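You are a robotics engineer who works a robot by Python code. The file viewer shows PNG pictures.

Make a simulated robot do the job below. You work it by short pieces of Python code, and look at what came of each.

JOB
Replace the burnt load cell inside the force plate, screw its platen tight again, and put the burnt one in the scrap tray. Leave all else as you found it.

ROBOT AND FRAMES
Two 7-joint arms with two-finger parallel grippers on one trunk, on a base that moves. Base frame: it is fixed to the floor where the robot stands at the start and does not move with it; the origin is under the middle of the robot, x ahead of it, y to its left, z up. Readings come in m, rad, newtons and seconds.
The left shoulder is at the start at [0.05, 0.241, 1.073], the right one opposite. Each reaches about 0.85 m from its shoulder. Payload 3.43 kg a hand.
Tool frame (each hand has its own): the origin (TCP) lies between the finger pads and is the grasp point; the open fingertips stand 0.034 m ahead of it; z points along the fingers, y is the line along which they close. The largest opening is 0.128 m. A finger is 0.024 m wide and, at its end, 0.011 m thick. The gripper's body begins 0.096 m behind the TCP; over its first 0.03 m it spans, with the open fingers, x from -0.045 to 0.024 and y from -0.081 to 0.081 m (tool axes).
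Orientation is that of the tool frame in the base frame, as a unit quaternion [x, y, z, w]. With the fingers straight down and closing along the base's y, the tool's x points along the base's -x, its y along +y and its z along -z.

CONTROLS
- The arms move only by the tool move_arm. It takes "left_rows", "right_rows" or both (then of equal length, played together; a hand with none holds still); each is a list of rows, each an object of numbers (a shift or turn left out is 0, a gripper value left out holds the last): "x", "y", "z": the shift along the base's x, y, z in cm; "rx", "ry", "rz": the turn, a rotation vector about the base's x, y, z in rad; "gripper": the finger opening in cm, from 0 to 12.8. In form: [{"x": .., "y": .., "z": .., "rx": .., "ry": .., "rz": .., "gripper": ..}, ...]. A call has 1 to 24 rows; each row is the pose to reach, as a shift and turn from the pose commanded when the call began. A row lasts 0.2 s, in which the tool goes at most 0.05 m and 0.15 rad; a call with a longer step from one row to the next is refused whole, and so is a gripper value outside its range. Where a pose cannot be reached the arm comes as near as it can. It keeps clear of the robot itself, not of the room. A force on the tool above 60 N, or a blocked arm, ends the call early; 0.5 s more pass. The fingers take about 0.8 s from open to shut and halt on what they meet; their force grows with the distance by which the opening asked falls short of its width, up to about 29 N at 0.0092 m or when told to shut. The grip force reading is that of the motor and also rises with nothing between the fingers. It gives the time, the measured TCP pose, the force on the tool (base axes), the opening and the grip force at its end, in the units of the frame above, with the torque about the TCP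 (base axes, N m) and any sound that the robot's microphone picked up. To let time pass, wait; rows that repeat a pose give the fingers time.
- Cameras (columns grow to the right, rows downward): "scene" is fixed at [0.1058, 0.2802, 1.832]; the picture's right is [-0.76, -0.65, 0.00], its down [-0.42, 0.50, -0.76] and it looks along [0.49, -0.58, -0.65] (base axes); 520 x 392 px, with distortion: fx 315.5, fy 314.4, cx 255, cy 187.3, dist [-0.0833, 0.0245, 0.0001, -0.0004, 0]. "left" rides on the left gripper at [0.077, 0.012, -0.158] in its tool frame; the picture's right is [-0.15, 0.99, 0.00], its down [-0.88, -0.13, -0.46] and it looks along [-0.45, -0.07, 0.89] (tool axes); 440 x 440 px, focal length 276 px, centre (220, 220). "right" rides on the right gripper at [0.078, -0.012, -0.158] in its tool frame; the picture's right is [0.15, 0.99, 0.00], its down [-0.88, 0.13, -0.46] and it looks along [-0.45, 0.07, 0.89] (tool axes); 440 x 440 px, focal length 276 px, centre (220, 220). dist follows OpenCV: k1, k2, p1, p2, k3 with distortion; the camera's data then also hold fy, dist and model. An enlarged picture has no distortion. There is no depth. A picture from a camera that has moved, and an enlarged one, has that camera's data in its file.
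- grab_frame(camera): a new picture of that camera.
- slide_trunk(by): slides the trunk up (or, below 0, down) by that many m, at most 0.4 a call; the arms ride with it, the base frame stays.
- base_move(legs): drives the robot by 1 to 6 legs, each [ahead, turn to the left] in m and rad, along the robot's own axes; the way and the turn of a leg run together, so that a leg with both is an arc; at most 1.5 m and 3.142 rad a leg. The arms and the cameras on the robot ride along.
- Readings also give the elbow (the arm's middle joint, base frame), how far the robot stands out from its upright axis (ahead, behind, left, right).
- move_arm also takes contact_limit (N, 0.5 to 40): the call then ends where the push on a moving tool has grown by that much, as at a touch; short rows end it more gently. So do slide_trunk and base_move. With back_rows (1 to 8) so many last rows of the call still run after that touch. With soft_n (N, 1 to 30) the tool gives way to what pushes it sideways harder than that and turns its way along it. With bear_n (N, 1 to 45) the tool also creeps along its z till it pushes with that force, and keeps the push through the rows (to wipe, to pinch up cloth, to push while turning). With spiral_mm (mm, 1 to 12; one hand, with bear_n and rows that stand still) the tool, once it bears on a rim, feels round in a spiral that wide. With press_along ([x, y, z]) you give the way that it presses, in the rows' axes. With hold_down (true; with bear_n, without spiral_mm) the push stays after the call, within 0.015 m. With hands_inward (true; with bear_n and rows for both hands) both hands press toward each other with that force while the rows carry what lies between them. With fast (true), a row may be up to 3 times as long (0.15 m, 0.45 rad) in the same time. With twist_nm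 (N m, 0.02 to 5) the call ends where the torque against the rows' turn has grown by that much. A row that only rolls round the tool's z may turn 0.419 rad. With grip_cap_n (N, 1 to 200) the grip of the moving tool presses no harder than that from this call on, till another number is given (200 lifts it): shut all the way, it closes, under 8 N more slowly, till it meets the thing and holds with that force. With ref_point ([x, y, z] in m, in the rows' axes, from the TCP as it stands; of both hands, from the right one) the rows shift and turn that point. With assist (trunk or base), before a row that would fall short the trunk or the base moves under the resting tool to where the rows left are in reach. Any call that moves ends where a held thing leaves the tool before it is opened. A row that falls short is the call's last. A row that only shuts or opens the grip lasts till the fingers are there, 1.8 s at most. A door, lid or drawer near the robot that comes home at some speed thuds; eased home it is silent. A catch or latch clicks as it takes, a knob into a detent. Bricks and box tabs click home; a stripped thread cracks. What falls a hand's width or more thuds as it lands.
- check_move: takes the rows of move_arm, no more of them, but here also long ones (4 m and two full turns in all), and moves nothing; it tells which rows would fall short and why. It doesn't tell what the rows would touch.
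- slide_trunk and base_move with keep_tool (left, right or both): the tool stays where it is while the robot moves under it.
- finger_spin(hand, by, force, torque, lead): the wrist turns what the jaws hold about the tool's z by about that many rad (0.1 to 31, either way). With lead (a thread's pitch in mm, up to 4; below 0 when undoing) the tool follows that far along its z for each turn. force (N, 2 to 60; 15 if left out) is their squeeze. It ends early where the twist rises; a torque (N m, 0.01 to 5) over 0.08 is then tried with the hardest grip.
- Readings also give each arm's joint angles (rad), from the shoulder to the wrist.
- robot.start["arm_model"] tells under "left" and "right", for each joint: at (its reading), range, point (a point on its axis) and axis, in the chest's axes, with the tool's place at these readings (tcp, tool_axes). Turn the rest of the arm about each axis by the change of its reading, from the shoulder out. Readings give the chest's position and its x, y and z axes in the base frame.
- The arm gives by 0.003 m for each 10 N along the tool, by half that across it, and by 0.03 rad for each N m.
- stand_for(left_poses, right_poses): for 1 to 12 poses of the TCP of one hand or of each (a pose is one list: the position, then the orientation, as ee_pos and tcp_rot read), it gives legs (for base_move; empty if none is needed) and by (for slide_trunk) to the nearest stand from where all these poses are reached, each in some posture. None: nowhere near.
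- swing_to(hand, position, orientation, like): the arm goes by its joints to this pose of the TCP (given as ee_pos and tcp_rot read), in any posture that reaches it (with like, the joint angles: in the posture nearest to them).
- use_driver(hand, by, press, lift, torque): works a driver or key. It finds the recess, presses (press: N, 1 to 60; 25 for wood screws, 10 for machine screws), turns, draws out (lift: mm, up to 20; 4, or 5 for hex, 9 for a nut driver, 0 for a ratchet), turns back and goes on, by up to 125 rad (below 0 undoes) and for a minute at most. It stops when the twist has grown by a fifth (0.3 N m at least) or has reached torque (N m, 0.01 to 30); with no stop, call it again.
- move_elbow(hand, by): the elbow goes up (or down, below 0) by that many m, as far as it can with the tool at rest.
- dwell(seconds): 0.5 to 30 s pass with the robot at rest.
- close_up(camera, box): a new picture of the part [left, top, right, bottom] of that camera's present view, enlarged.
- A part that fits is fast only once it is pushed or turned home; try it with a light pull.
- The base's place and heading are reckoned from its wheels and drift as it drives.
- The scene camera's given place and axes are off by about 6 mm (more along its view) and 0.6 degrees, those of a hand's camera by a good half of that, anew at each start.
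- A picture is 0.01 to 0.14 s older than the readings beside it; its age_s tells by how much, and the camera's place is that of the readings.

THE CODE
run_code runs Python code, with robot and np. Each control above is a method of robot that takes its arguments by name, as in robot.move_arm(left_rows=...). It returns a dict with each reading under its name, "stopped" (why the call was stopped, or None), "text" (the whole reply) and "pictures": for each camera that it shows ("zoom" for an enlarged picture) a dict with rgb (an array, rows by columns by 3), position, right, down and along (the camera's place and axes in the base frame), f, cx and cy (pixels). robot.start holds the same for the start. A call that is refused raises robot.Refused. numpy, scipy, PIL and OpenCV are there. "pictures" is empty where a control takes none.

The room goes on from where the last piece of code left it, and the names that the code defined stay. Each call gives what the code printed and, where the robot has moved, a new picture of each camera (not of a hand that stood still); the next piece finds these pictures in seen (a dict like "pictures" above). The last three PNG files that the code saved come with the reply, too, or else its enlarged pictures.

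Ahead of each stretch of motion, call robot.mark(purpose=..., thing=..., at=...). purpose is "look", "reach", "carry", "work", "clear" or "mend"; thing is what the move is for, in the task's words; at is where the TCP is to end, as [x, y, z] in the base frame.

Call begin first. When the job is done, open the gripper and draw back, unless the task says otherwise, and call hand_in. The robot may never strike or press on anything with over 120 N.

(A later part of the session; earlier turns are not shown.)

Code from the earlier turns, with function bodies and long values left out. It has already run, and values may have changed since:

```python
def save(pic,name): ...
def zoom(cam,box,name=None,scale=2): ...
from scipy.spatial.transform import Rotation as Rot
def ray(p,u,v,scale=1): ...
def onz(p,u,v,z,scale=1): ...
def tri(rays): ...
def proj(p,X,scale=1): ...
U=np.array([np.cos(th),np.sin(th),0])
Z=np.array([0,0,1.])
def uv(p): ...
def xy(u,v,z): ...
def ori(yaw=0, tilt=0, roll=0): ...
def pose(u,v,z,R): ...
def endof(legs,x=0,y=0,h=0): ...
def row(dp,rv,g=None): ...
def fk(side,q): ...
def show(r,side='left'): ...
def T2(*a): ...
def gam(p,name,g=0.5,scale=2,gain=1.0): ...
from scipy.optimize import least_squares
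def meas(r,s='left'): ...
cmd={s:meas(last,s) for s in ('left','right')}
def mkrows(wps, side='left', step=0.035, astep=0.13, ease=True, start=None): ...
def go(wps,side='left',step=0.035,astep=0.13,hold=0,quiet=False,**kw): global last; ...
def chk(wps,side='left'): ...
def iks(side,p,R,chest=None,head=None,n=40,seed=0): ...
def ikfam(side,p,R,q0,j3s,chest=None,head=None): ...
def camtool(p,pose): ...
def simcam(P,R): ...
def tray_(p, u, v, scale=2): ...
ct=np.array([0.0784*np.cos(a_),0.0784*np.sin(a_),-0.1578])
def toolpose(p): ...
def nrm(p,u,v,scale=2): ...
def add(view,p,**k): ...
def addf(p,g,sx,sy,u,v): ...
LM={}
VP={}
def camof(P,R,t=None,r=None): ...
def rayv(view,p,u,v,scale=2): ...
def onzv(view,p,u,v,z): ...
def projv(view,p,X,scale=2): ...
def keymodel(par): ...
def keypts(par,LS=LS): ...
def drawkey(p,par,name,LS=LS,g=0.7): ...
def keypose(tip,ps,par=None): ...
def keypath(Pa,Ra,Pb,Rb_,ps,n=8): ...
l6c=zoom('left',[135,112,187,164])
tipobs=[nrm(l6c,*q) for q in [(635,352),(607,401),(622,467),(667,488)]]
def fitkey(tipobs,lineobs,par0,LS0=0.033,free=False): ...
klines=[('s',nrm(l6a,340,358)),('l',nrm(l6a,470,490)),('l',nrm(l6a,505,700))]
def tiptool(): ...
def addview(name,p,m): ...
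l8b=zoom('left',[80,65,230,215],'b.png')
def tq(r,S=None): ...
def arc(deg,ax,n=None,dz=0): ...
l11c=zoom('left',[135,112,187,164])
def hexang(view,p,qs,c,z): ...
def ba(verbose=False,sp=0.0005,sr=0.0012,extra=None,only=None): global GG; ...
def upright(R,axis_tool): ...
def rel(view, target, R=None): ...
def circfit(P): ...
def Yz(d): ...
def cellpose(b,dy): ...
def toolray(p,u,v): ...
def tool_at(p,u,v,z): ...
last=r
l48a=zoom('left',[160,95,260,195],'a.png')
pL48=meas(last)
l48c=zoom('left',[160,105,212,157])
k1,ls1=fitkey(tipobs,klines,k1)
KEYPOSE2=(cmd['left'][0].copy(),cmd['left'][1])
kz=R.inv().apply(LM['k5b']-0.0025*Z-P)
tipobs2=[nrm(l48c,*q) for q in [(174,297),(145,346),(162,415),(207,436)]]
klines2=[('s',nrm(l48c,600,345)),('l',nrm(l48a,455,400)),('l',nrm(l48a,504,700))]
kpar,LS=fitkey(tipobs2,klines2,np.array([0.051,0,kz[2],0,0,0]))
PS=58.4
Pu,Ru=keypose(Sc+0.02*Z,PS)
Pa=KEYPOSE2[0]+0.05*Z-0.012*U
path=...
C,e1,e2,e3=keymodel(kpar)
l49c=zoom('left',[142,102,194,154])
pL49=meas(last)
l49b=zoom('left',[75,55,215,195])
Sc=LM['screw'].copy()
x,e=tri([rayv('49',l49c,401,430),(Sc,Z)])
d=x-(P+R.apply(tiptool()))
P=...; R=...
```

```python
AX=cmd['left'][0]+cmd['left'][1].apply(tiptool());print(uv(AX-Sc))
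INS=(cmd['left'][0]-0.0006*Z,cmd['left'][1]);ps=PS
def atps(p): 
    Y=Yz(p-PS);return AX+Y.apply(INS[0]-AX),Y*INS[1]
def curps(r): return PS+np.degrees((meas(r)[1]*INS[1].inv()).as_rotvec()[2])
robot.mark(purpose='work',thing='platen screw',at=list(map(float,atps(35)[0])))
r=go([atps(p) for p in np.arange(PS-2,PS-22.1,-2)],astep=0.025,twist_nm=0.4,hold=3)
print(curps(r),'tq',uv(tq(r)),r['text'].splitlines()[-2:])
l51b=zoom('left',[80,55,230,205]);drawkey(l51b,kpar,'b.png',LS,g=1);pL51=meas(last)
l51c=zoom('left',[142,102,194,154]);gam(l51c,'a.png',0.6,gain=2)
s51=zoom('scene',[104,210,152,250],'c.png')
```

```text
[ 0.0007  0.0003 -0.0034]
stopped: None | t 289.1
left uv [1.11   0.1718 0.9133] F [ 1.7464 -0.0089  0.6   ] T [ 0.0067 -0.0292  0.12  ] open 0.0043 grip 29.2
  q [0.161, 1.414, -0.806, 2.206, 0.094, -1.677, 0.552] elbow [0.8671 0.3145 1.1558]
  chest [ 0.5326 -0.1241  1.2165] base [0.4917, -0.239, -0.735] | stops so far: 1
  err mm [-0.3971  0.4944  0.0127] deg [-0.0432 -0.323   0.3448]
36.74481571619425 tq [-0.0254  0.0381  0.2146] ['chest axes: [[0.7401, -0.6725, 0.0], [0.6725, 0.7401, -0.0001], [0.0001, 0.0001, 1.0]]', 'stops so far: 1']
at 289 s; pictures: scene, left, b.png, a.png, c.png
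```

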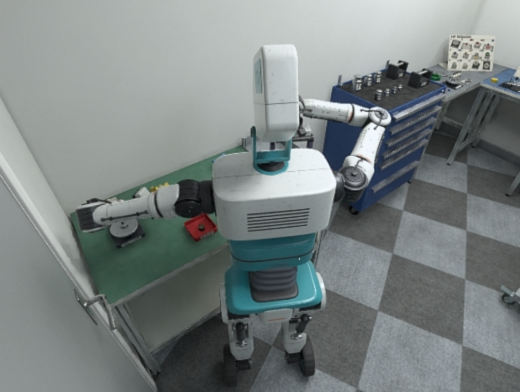

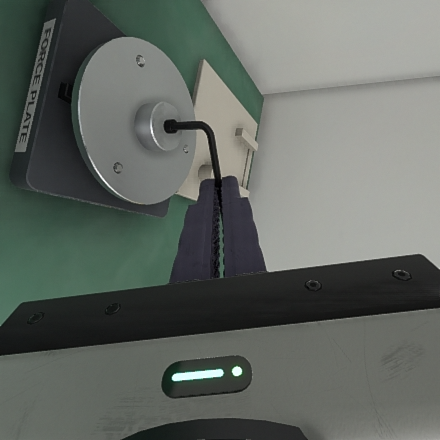

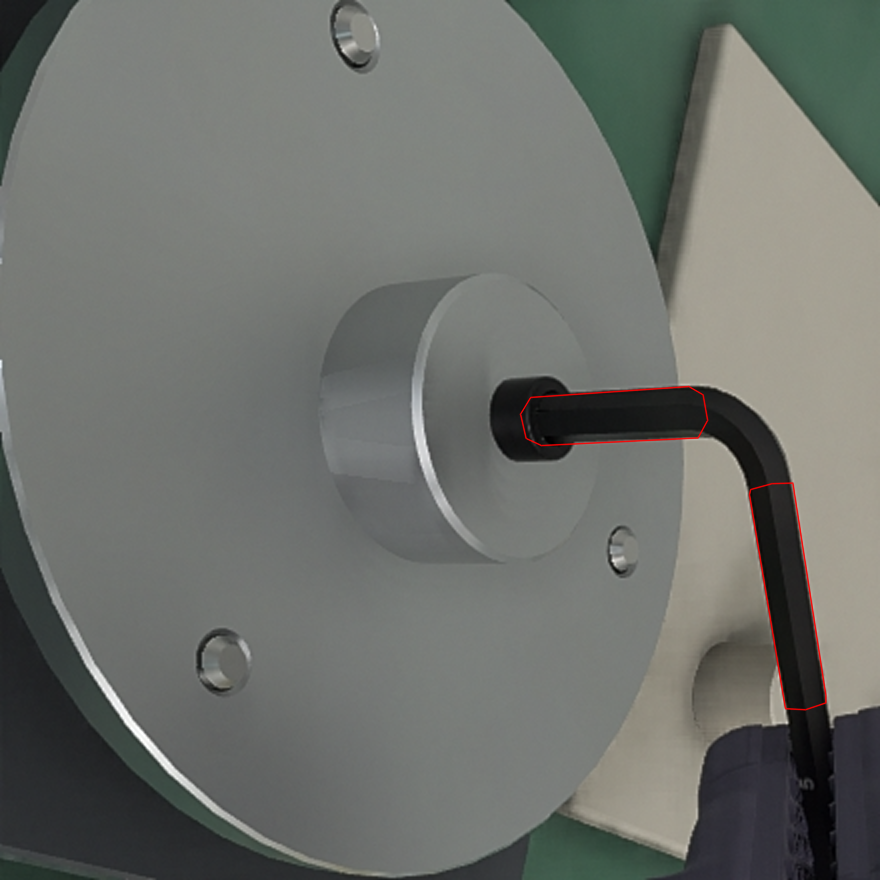

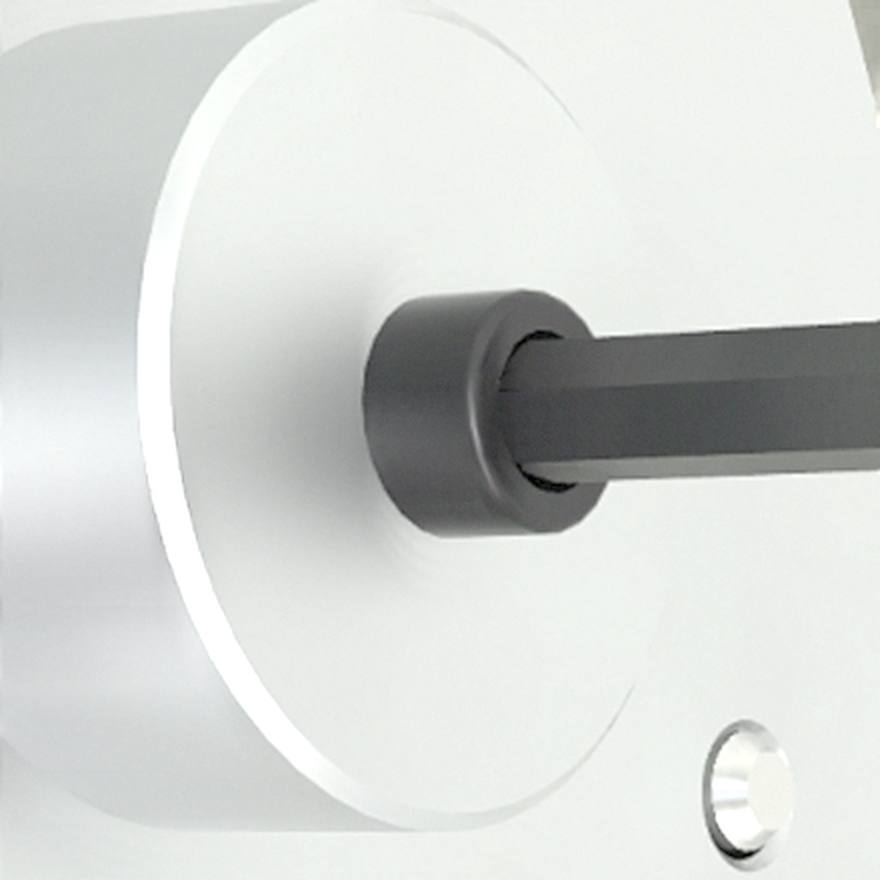

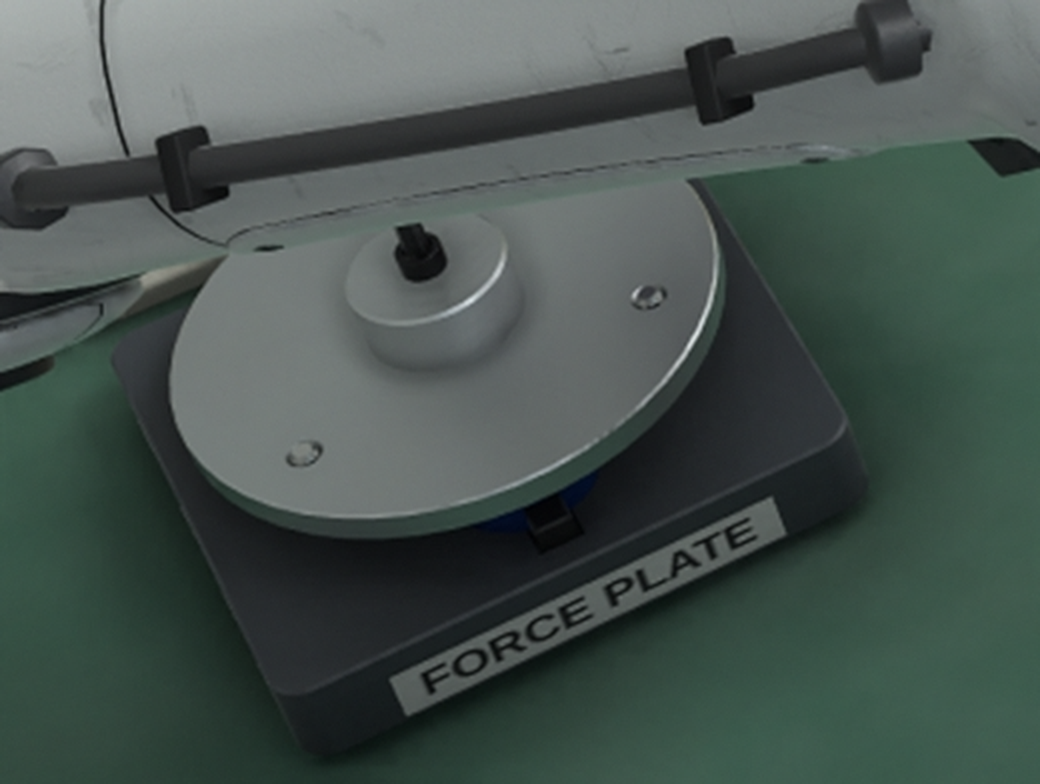

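```python
INS=(INS[0]-0.0007*Z,INS[1])
robot.mark(purpose='work',thing='platen screw',at=list(map(float,atps(16)[0])))
r=go([atps(p) for p in np.arange(34.4,16,-2)],astep=0.035,twist_nm=0.4,hold=3)
print(curps(r),'tq',uv(tq(r)),r['text'].splitlines()[-2:])
l52b=zoom('left',[80,55,230,205]);drawkey(l52b,kpar,'b.png',LS,g=1);pL52=meas(last)
l52c=zoom('left',[142,102,194,154]);gam(l52c,'a.png',0.6,gain=2)
s52=zoom('scene',[104,210,152,250],'c.png')
```

```text
stopped: None | t 292.0
left uv [1.0923 0.1716 0.9116] F [ 4.101   1.3534 -0.8   ] T [-0.0878 -0.1536  0.13  ] open 0.0044 grip 28.5
  q [0.007, 1.71, -0.949, 2.33, -0.159, -1.333, 0.742] elbow [0.8581 0.3241 1.2432]
  chest [ 0.5329 -0.1239  1.2165] base [0.4917, -0.239, -0.735] | stops so far: 1
  err mm [ 1.4009  0.8787 -0.9873] deg [-0.1281 -0.1603  0.2809]
16.680906126861856 tq [-0.0996  0.009   0.3447] ['chest axes: [[0.7401, -0.6725, -0.0003], [0.6725, 0.7401, -0.0004], [0.0005, 0.0001, 1.0]]', 'stops so far: 1']
at 292 s; pictures: scene, left, b.png, a.png, c.png
```

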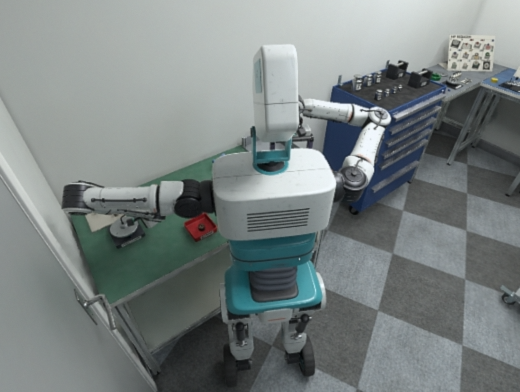

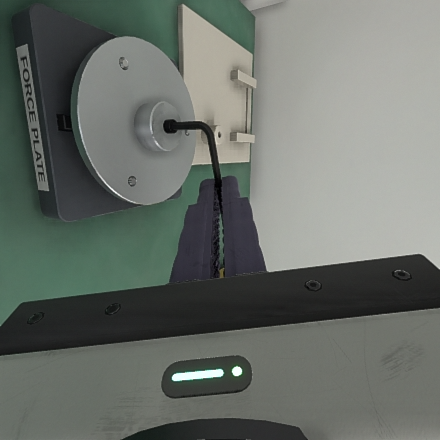

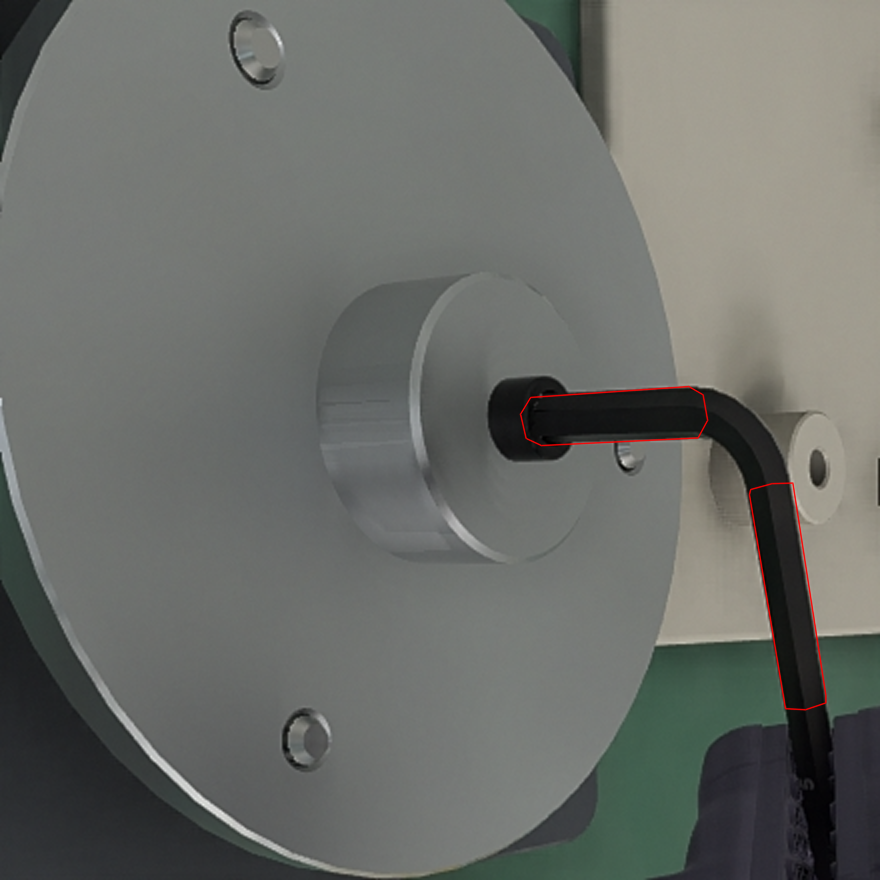

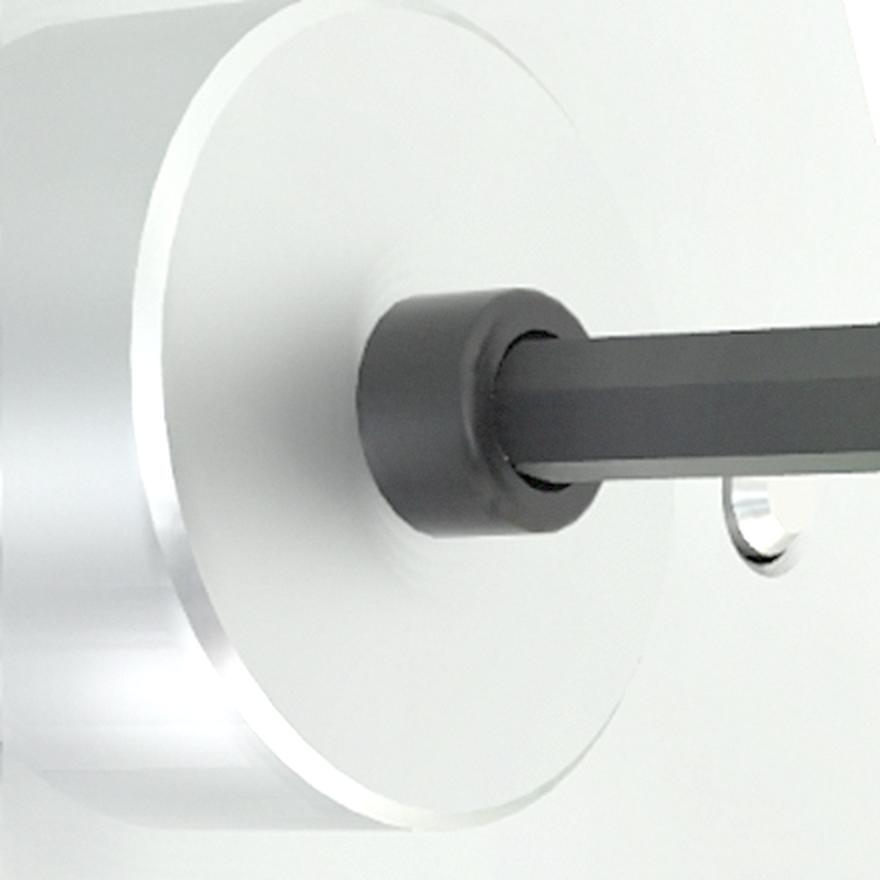

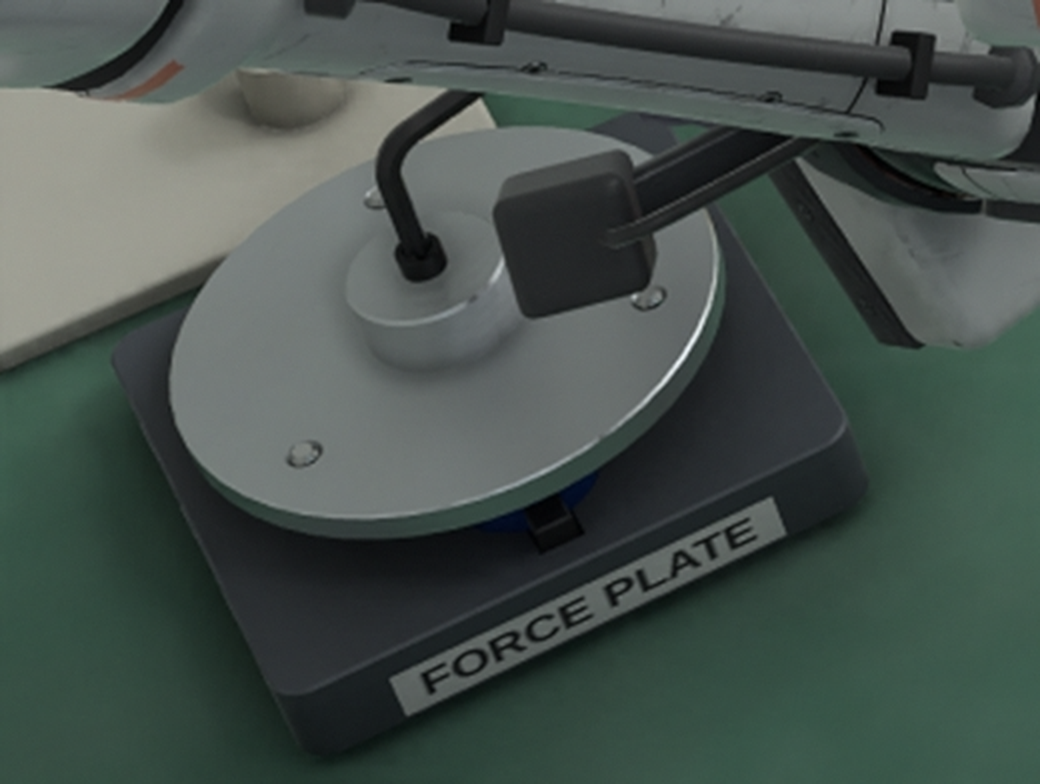

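```python
from scipy.ndimage import map_coordinates, gaussian_filter
from scipy.spatial import ConvexHull
def sil(view,p,c,z0,z1,r=0.00497,f=0.0005):
    a=np.linspace(0,2*np.pi,180,endpoint=False);cs=np.c_[np.cos(a),np.sin(a),0*a]
    X=np.vstack([np.r_[c,z0]+r*cs]+[np.r_[c,z1-f+f*np.sin(t)]+(r-f+f*np.cos(t))*cs for t in (0,0.5,1.0,1.57)])
    q=projv(view,p,X,scale=1);return ConvexHull(q),q
def headlen(view,p,skip=None):
    g=p['rgb'].astype(float).mean(2);g=(g/255)**1.0
    h,q=sil(view,p,Sc[:2],Sc[2]-0.006,Sc[2]);c0=q[h.vertices].mean(0);c0=(q.min(0)+q.max(0))/2
    pts=[]
    for a in np.arange(0,360,3):
        if skip and (a<skip or a>360-skip): continue
        d=np.array([np.cos(np.radians(a)),np.sin(np.radians(a))]);den=h.equations[:,:2]@d
        t0=np.min((-(h.equations[:,:2]@c0+h.equations[:,2])/den)[den>1e-9])
        ts=np.arange(t0+7,t0-7,-0.05);v=map_coordinates(g,[c0[1]+ts*d[1],c0[0]+ts*d[0]],order=3)
        gr=-np.gradient(gaussian_filter(v,10));i=np.argmax(gr)
        if v[0]-v[-1]>0.1: pts.append(c0+ts[i]*d)
    pts=np.array(pts);o,M=camof(*VP[view]);ax=Sc-o;side=np.cross(ax,Z);side/=np.linalg.norm(side)
    def f(x):
        h,q=sil(view,p,(Sc+x[0]*side)[:2],Sc[2]+x[1]-x[2],Sc[2]+x[1],r=x[3]);return (pts@h.equations[:,:2].T+h.equations[:,2]).max(1)
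    s=least_squares(f,[0,0,0.006,0.005],x_scale=1e-4,loss='soft_l1',f_scale=0.3,diff_step=None)
    return (s.x*1000).round(3),np.std(s.fun).round(2),len(pts)
print('initial',headlen('6',l6c));print('loosened 43',headlen('11',l11c));print('finger tight',headlen('49',l49c,skip=30))
print('same skip',headlen('6',l6c,30),headlen('11',l11c,30))
def hubfit(view,p):
    g=p['rgb'].astype(float).mean(2);o,M=camof(*VP[view]);a0=np.arctan2(*(o-Sc)[[1,0]])
    a=a0+np.linspace(-1.3,1.3,120);cs=np.c_[np.cos(a),np.sin(a),0*a];out=[]
    zs=np.arange(-0.003,0.002,0.00002)
    prof=np.array([map_coordinates(g,projv(view,p,np.r_[Sc[:2],LM['hub'][2]+z]+0.017*cs,scale=1)[:,::-1].T,order=1,mode='nearest') for z in zs])
    e=np.abs(np.gradient(gaussian_filter(prof,(4,0)),axis=0)).mean(1)
    pk=[i for i in range(1,len(e)-1) if e[i]>e[i-1] and e[i]>=e[i+1] and e[i]>0.3*e.max()]
    return (zs[pk]*1000).round(2)
for v,p in (('6',l6c),('11',l11c),('49',l49c)): print(v,hubfit(v,p))
```

```text
initial (array([ 0.056, -0.097,  5.894,  4.89 ]), np.float64(0.17), 120)
loosened 43 (array([0.03 , 0.062, 5.888, 4.891]), np.float64(0.18), 120)
finger tight (array([-0.051, -0.014,  5.841,  4.901]), np.float64(0.18), 96)
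same skip (array([ 0.055, -0.119,  5.87 ,  4.892]), np.float64(0.15), 101) (array([0.03 , 0.046, 5.87 , 4.893]), np.float64(0.19), 101)
6 [-0.56  1.46]
11 [-0.24  1.5 ]
49 [-0.36  1.34]
at 292 s; pictures: none, as the robot has not moved
```

```python
q=np.array(last['left_joint angles'])
for p in (8,0,-8,-16):
    for qq,e,c in ikfam('left',*atps(p),q,(-0.7,-1.0,-1.3)): print(p,qq.round(2),e.round(3),c<1e-7)
chk([atps(p) for p in (8,0,-8,-16)])
```

```text
8 [-0.46  1.93 -0.7   2.34 -0.33 -1.25  1.02] [0.887 0.292 1.295] True
8 [-0.08  1.82 -1.    2.34 -0.34 -1.2   0.86] [0.856 0.321 1.277] True
8 [ 0.27  1.79 -1.3   2.34 -0.34 -1.17  0.77] [0.837 0.334 1.264] True
0 [-0.7   2.11 -0.7   2.32 -0.54 -1.27  1.3 ] [0.921 0.247 1.321] True
0 [-0.22  1.93 -1.    2.32 -0.56 -1.12  1.04] [0.866 0.306 1.304] True
0 [ 0.16  1.87 -1.3   2.32 -0.55 -1.05  0.9 ] [0.836 0.329 1.29 ] True
-8 [-1.13  2.44 -0.7   2.27 -0.64 -1.53  1.71] [0.983 0.141 1.301] True
-8 [-0.38  2.02 -1.    2.27 -0.79 -1.11  1.23] [0.881 0.287 1.323] True
-8 [ 0.05  1.94 -1.3   2.27 -0.79 -0.98  1.08] [0.839 0.32  1.31 ] True
-16 [-1.24  2.47 -0.76  2.2  -0.77 -1.64  1.78] [0.991 0.128 1.279] False
-16 [-0.53  2.09 -1.    2.2  -1.01 -1.15  1.4 ] [0.898 0.267 1.33 ] True
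-16 [-0.05  1.99 -1.3   2.2  -1.05 -0.95  1.26] [0.846 0.311 1.324] True
every row is in reach
at 292 s; pictures: scene
```

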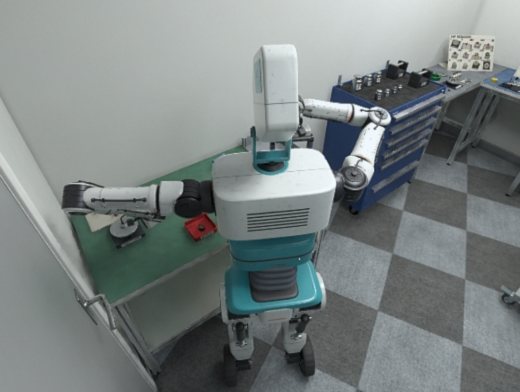

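```python
INS=(INS[0]-0.0008*Z,INS[1])
robot.mark(purpose='work',thing='platen screw',at=list(map(float,atps(-8)[0])))
r=go([atps(p) for p in np.arange(14.4,-8,-2)],astep=0.035,twist_nm=0.35,hold=3)
print(curps(r),'tq',uv(tq(r)),r['text'].splitlines()[-2:])
l53b=zoom('left',[80,55,230,205]);drawkey(l53b,kpar,'b.png',LS,g=1);pL53=meas(last)
l53c=zoom('left',[142,102,194,154]);gam(l53c,'a.png',0.6,gain=2)
s53=zoom('scene',[104,210,152,250],'c.png')
```

```text
stopped: None | t 295.3
left uv [1.0719 0.1786 0.9124] F [ 6.2262 -2.9806  0.6   ] T [-0.2639 -0.1017  0.16  ] open 0.0044 grip 29.1
  q [-0.082, 1.946, -1.208, 2.269, -0.796, -1.03, 1.126] elbow [0.8513 0.313  1.3121]
  chest [ 0.533  -0.1244  1.2165] base [0.4917, -0.239, -0.735] | stops so far: 1
  err mm [ 2.92   -0.2434  0.6127] deg [-0.4619 -0.506   0.08  ]
-7.5191752002541605 tq [-0.1683  0.1733  0.5338] ['chest axes: [[0.74, -0.6726, -0.0006], [0.6726, 0.74, 0.0], [0.0004, -0.0004, 1.0]]', 'stops so far: 1']
at 295 s; pictures: scene, left, b.png, a.png, c.png
```

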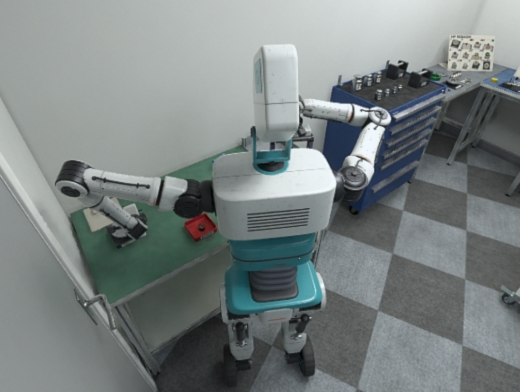

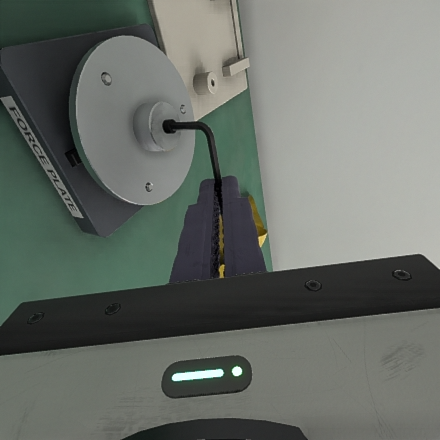

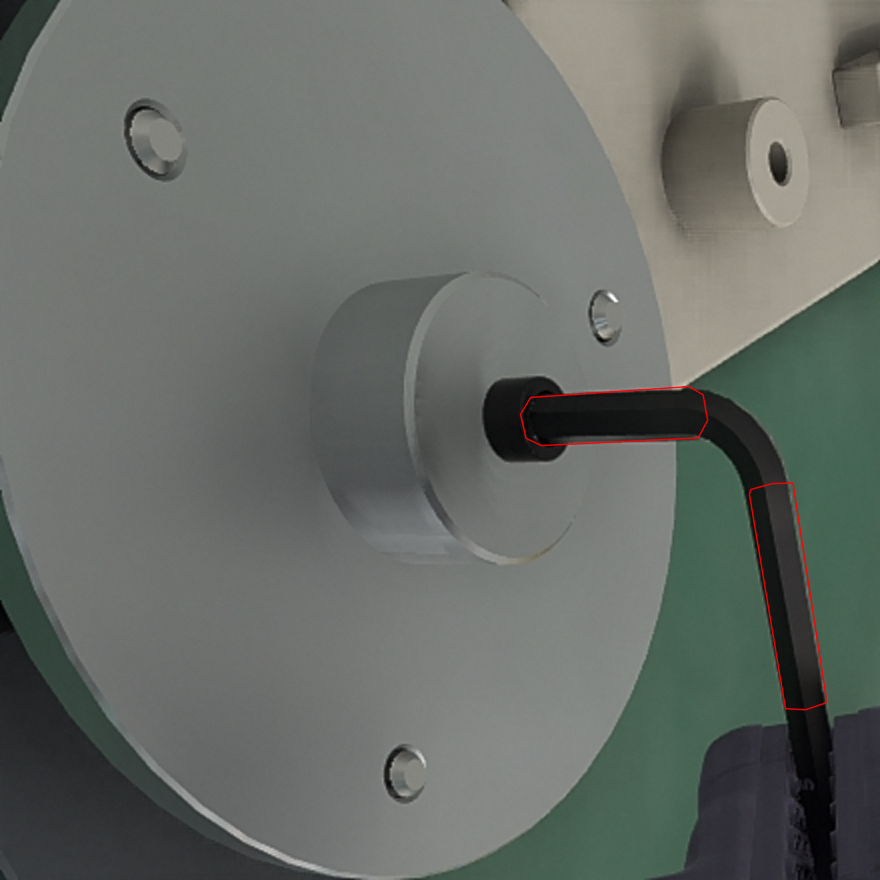

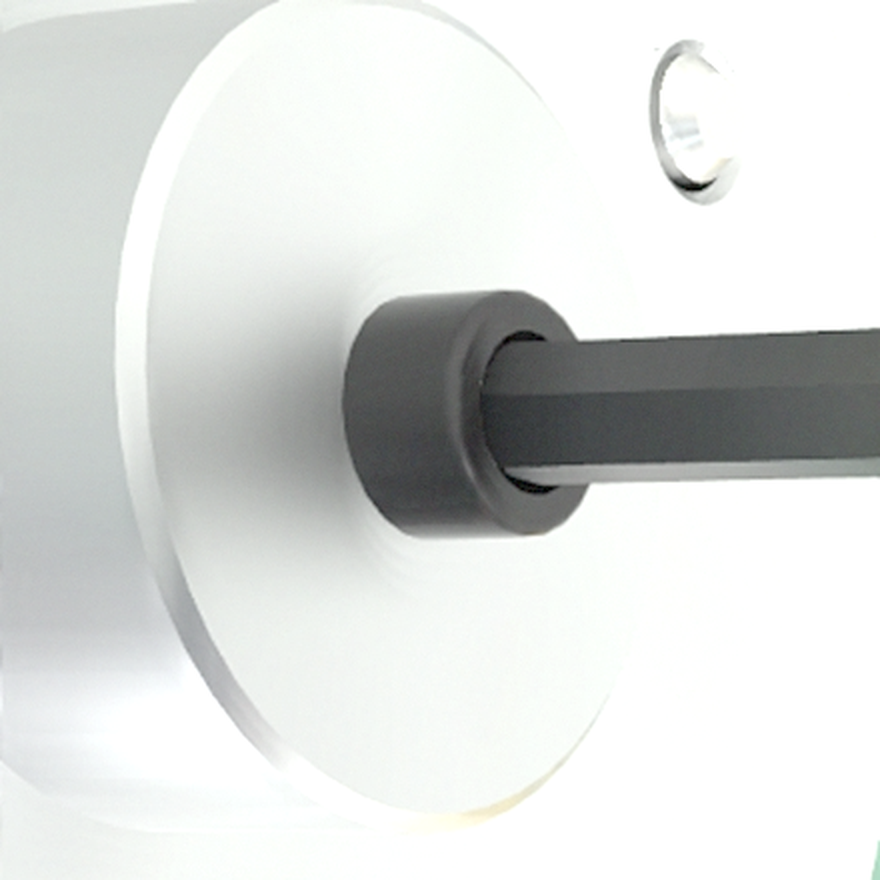

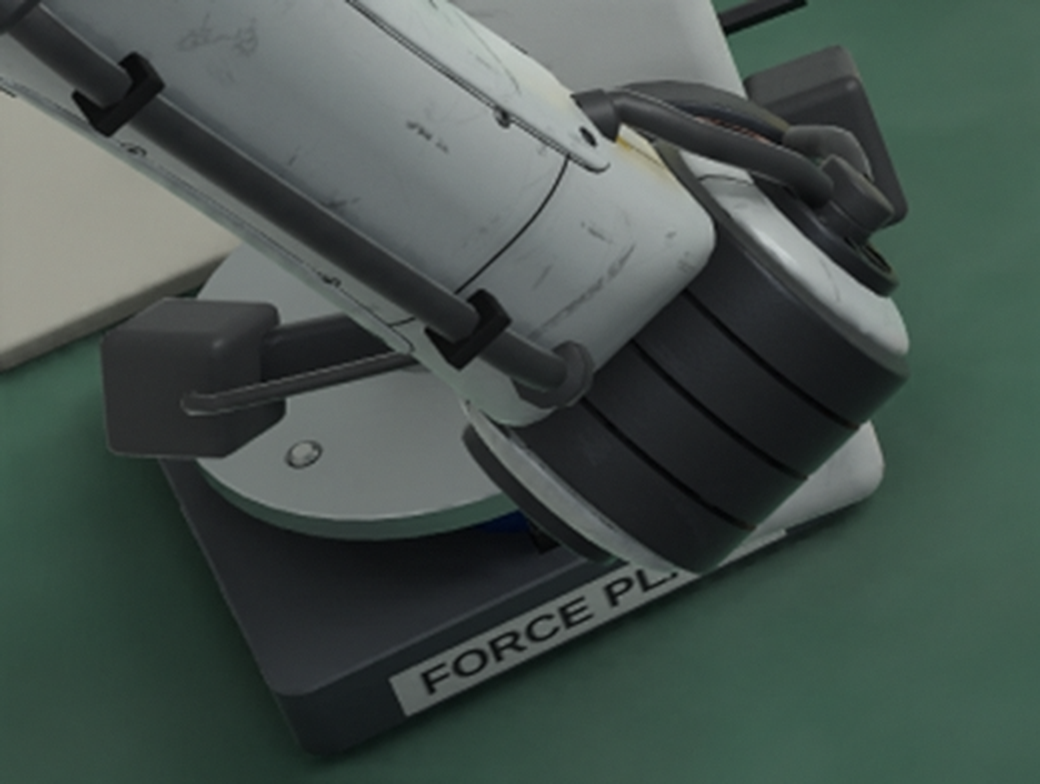

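```python
INS=(INS[0]-0.0008*Z,INS[1])
P,R=atps(-24);print('cam',uv(P+R.apply(ct)));chk([atps(p) for p in (-16,-24)])
robot.mark(purpose='work',thing='platen screw',at=list(map(float,P)))
r=go([atps(p) for p in np.arange(-9.6,-24,-2)],astep=0.035,twist_nm=0.25,hold=3)
print(curps(r),'tq',uv(tq(r)),r['text'].splitlines()[-2:])
l54b=zoom('left',[80,55,230,205]);drawkey(l54b,kpar,'b.png',LS,g=1);pL54=meas(last)
l54c=zoom('left',[142,102,194,154]);gam(l54c,'a.png',0.6,gain=2)
```

```text
cam [0.9709 0.3148 1.    ]
every row is in reach
stopped: None | t 298.6
left uv [1.0604 0.1866 0.9128] F [ 5.8588 -3.1677  3.    ] T [-0.2887 -0.1279  0.25  ] open 0.0044 grip 28.8
  q [-0.112, 2.002, -1.316, 2.122, -1.278, -0.965, 1.415] elbow [0.8533 0.3053 1.3266]
  chest [ 0.5328 -0.1246  1.2165] base [0.4917, -0.239, -0.735] | stops so far: 1
  err mm [ 3.2726 -2.4646  1.8127] deg [-0.5349 -0.468   0.556 ]
-23.042909378041465 tq [-0.2739  0.2324  0.6017] ['chest axes: [[0.7401, -0.6725, -0.0005], [0.6725, 0.7401, 0.0002], [0.0002, -0.0005, 1.0]]', 'stops so far: 1']
at 299 s; pictures: scene, left, b.png, a.png
```

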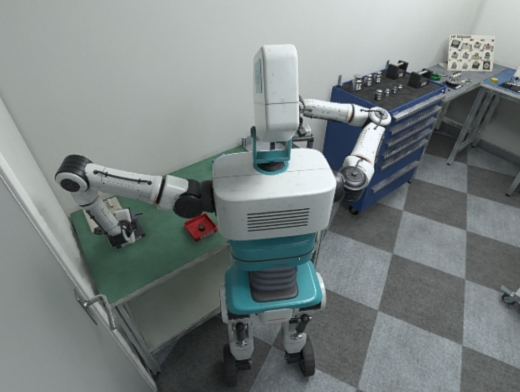

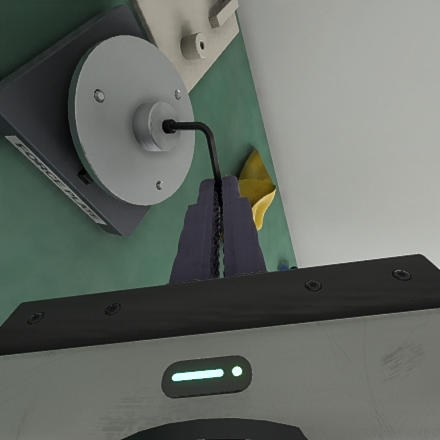

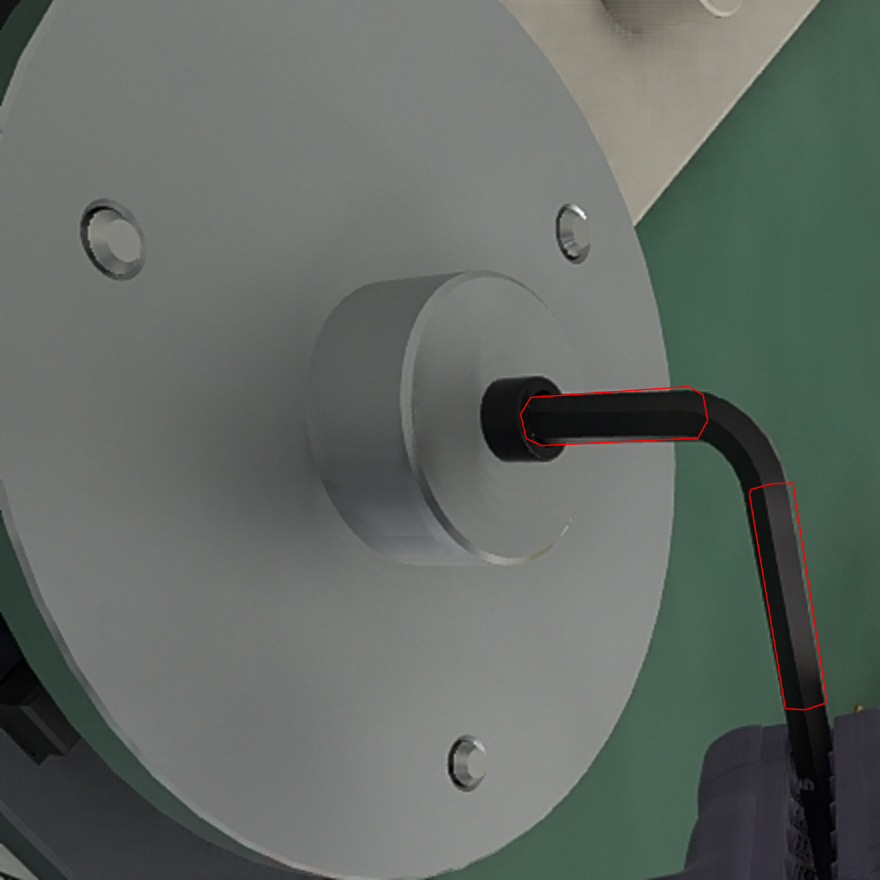

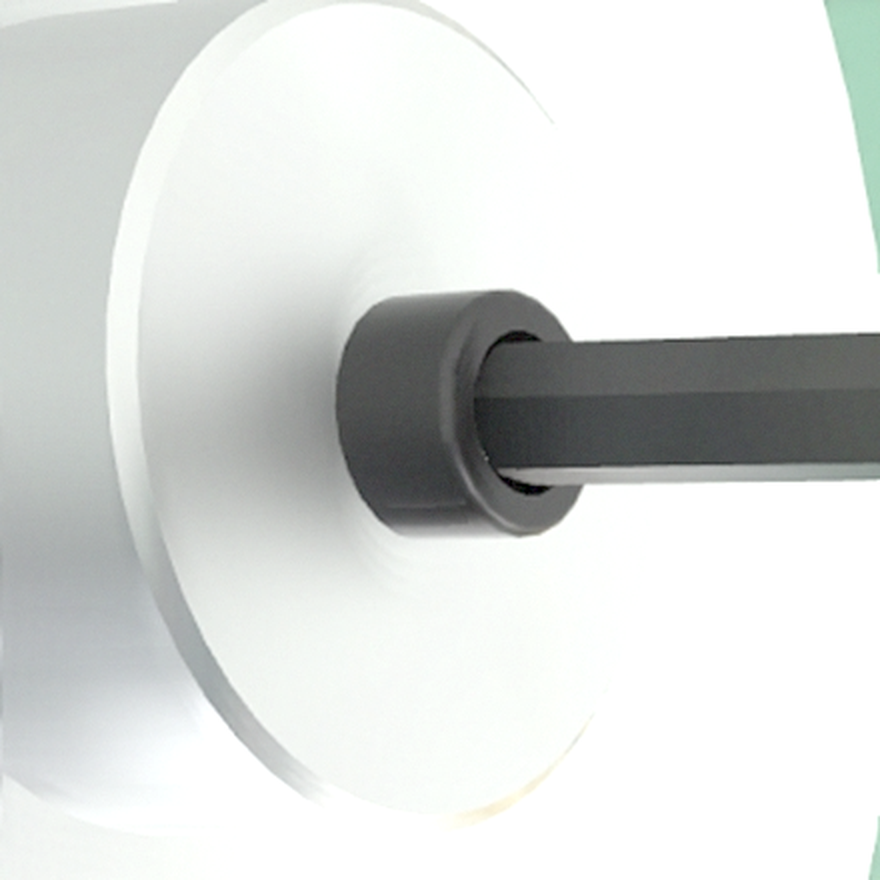

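```python
robot.mark(purpose='carry',thing='hex key',at=list(map(float,KEYPOSE2[0])))
P,R=atps(-17.6);sh_=xy(0.0015,-0.001,0)
r=go([(P+sh_+0.002*Z,R)],astep=0.04,hold=2)
print(curps(r),'tq',uv(tq(r)))
if abs(tq(r)[2])<0.15 and np.linalg.norm(r['left_force'])<7:
    r=go([(P+sh_+0.024*Z,R)],step=0.004,contact_limit=8)
l55c=zoom('left',[130,102,182,154]);gam(l55c,'a.png',0.6,gain=2);pL55=meas(last)
l55a=zoom('left',[160,95,260,195]);drawkey(l55a,kpar,'b.png',LS,g=1)
l55b=zoom('left',[60,55,210,205],'c.png')
```

```text
stopped: None | t 300.1
left uv [1.0622 0.1837 0.9116] F [-0.4951 -0.5243 -0.7   ] T [-0.0569  0.069  -0.03  ] open 0.0044 grip 28.8
  q [-0.093, 2.0, -1.288, 2.189, -1.101, -0.953, 1.309] elbow [0.8509 0.3056 1.3283]
  chest [ 0.5325 -0.1241  1.2165] base [0.4917, -0.239, -0.735] | stops so far: 1
  err mm [-0.4739 -0.1286 -1.3873] deg [-0.1645  0.3986 -0.1897]
-17.789307446872407 tq [-0.0059  0.0235 -0.032 ]
stopped: None | t 301.9
left uv [1.0619 0.1825 0.9336] F [0.2924 0.0672 0.1   ] T [ 0.0075  0.012  -0.01  ] open 0.0043 grip 28.9
  q [-0.077, 2.079, -1.299, 2.234, -1.11, -0.948, 1.346] elbow [0.8489 0.297  1.3524]
  chest [ 0.5326 -0.1241  1.2165] base [0.4917, -0.239, -0.735] | stops so far: 1
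  err mm [-0.8122 -1.3351 -1.3873] deg [ 0.04    0.0268 -0.2407]
at 302 s; pictures: scene, left, a.png, b.png, c.png
```

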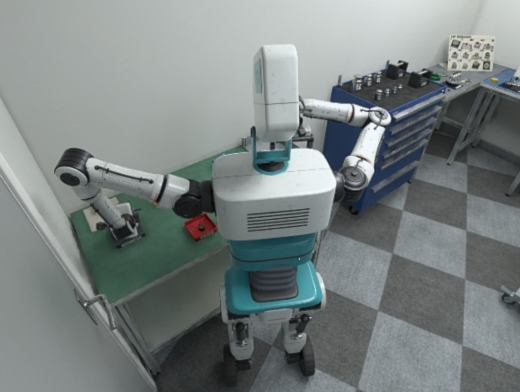

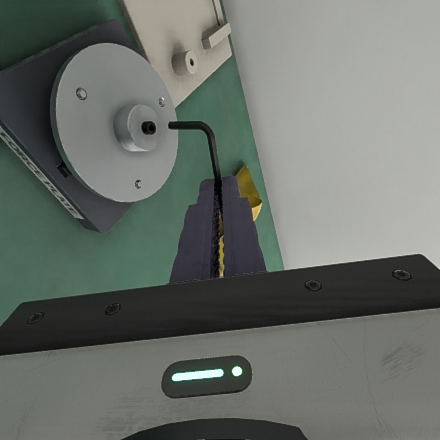

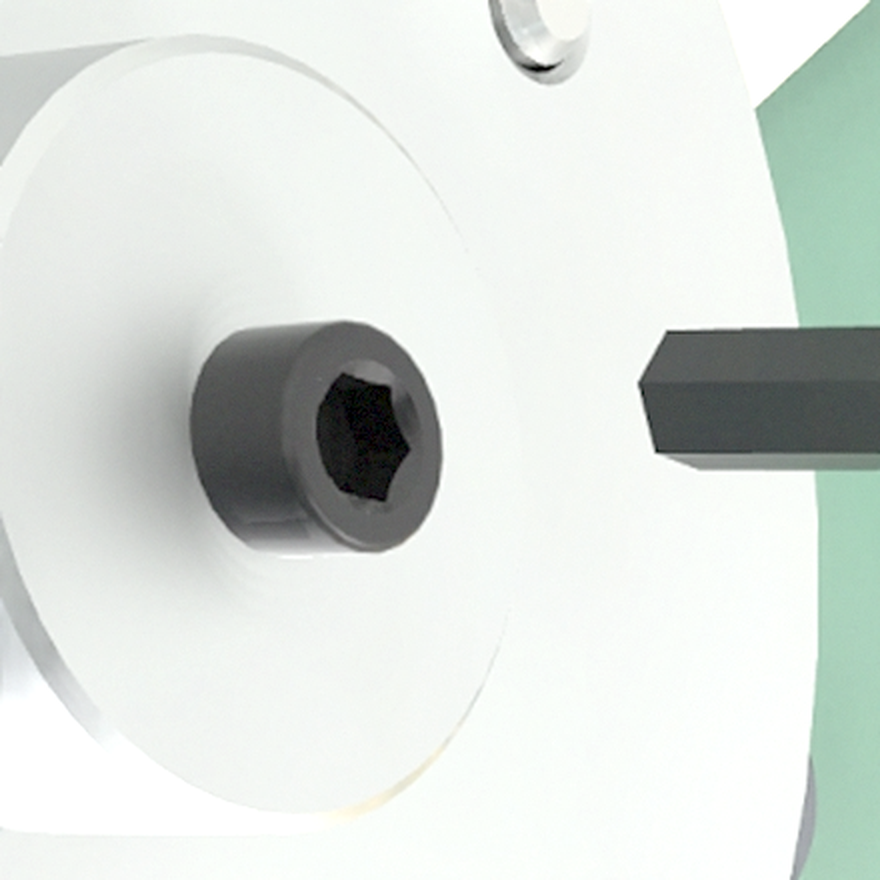

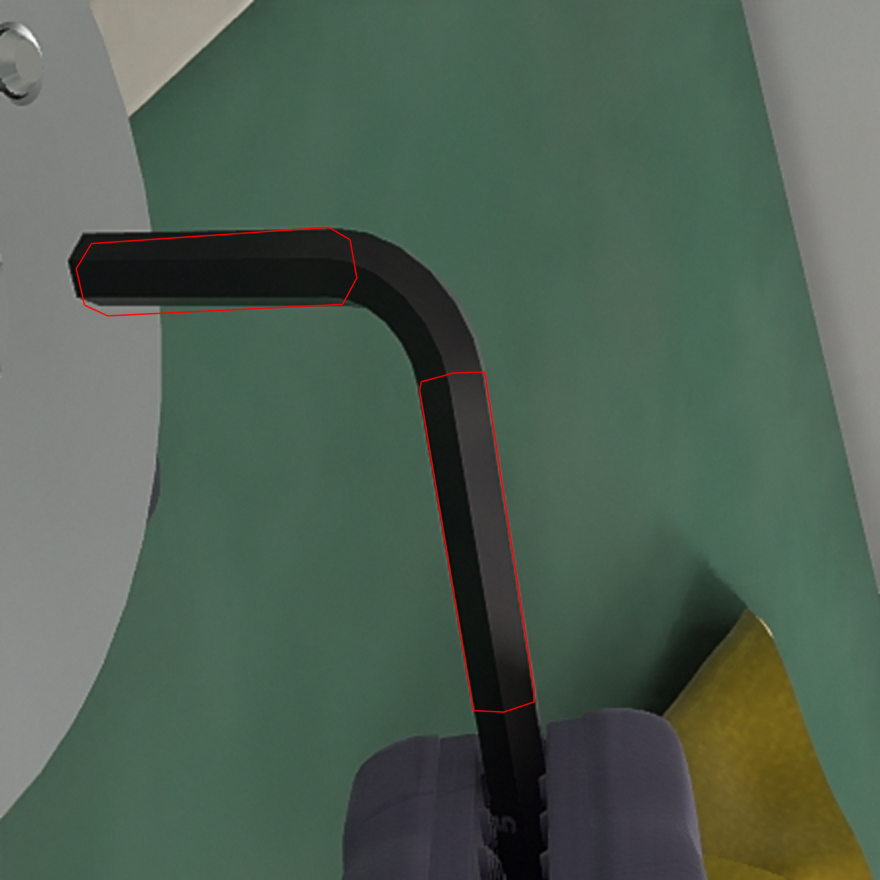

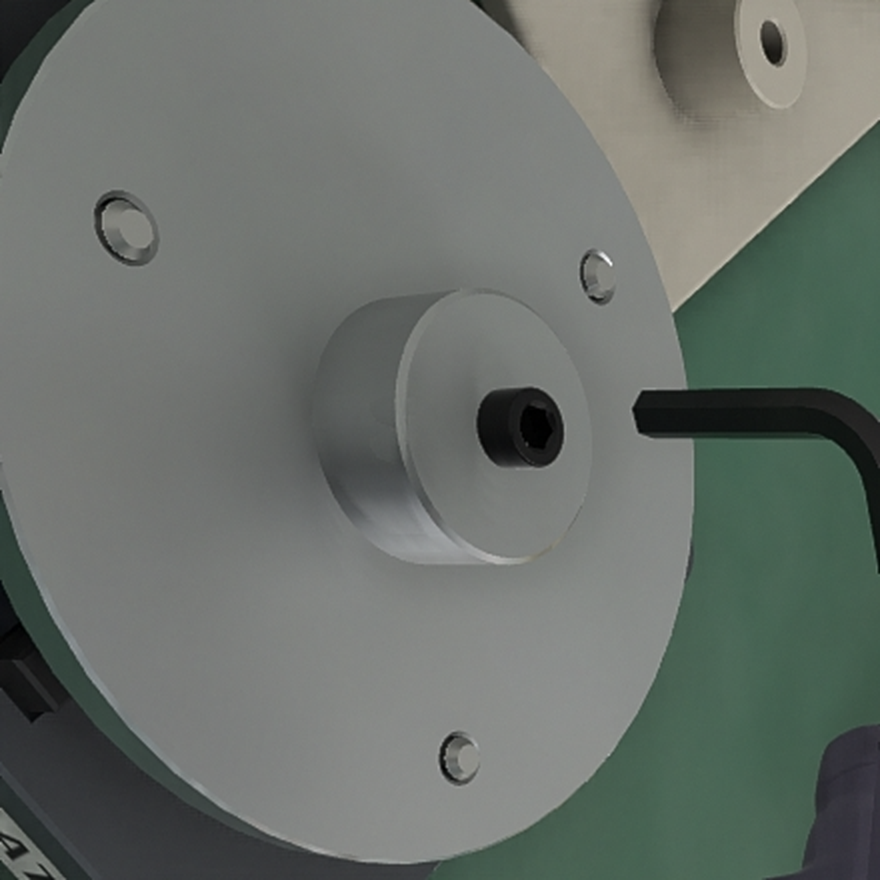

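```python
addview('55',l55b,pL55);add('55',l55b,pinL=(136,228),pinR=(468,759),pinB=(607,276),holder=(776,41))
s=ba();Sc=LM['screw'].copy()
x,e=tri([rayv('55',l55c,368,436),(Sc,Z)]);print('head top',uv(x),'at first',Sc[2])
print(hexang('55',l55c,[(343,372),(389,386),(410,451),(386,501)],(368,436),x[2]),headlen('55',l55c,30))
kpar0=kpar.copy()
tipobs3=[nrm(l55c,*q) for q in [(666,330),(638,384),(656,453),(699,469)]]
klines3=[('s',nrm(l55a,320,267)),('l',nrm(l55a,455,400)),('l',nrm(l55a,504,700))]
kpar,LS=fitkey(tipobs3,klines3,kpar0,free=True)
drawkey(l55a,kpar,'b.png',LS,g=1)
# pose that puts the key where it lay
C0,a1,a2,a3=keymodel(kpar0);C1,b1,b2,b3=keymodel(kpar);P,R=VP['48']
Rr=R*Rot.from_matrix(np.array([a1,a2,a3]).T@np.array([b1,b2,b3]));Pr=P+R.apply(C0)-Rr.apply(C1)
print(uv(Pr-P),np.degrees(uv((Rr*R.inv()).as_rotvec())),'key dirs',uv(Rr.apply(b1)),uv(Rr.apply(b2)),uv(Pr+Rr.apply(C1)))
for x_ in (-0.012,0.012): print('finger corner z',(Pr+Rr.apply([x_,0.014,0.034]))[2],'before',(P+R.apply([x_,0.014,0.034]))[2])
```

```text
cost 306.6 n 326 HE [ 0.91 -0.07 -7.54] [-0.02 -0.44  0.27] G [-0.     -0.0002 -0.0009] last view [ 0.05  0.03 -0.52]
head top [1.0984 0.226  0.8703] at first 0.8708140142329069
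(array([16.4579, 17.2756, 16.9131, 19.6735]), array([0.0028, 0.0029, 0.0029, 0.0029])) (array([ 0.009, -0.475,  5.966,  4.85 ]), np.float64(0.42), 101)
key [ 0.0513  0.0004  0.0241 -0.0023  0.0809  0.0052  0.0328] 6.020917216793739 [0.0002 0.0001 0.0013 0.0147 0.0099 0.0031 0.0004]
[-0.0004 -0.0018  0.0009] [3.2989 0.2327 2.0402] key dirs [-0.0209 -0.9997  0.0089] [ 0.9997 -0.021  -0.0079] [1.3129 0.2299 0.8227]
finger corner z 0.8110491217270395 before 0.8094246388650697
finger corner z 0.8096380317766612 before 0.8093950447706424
at 302 s; pictures: b.png
```

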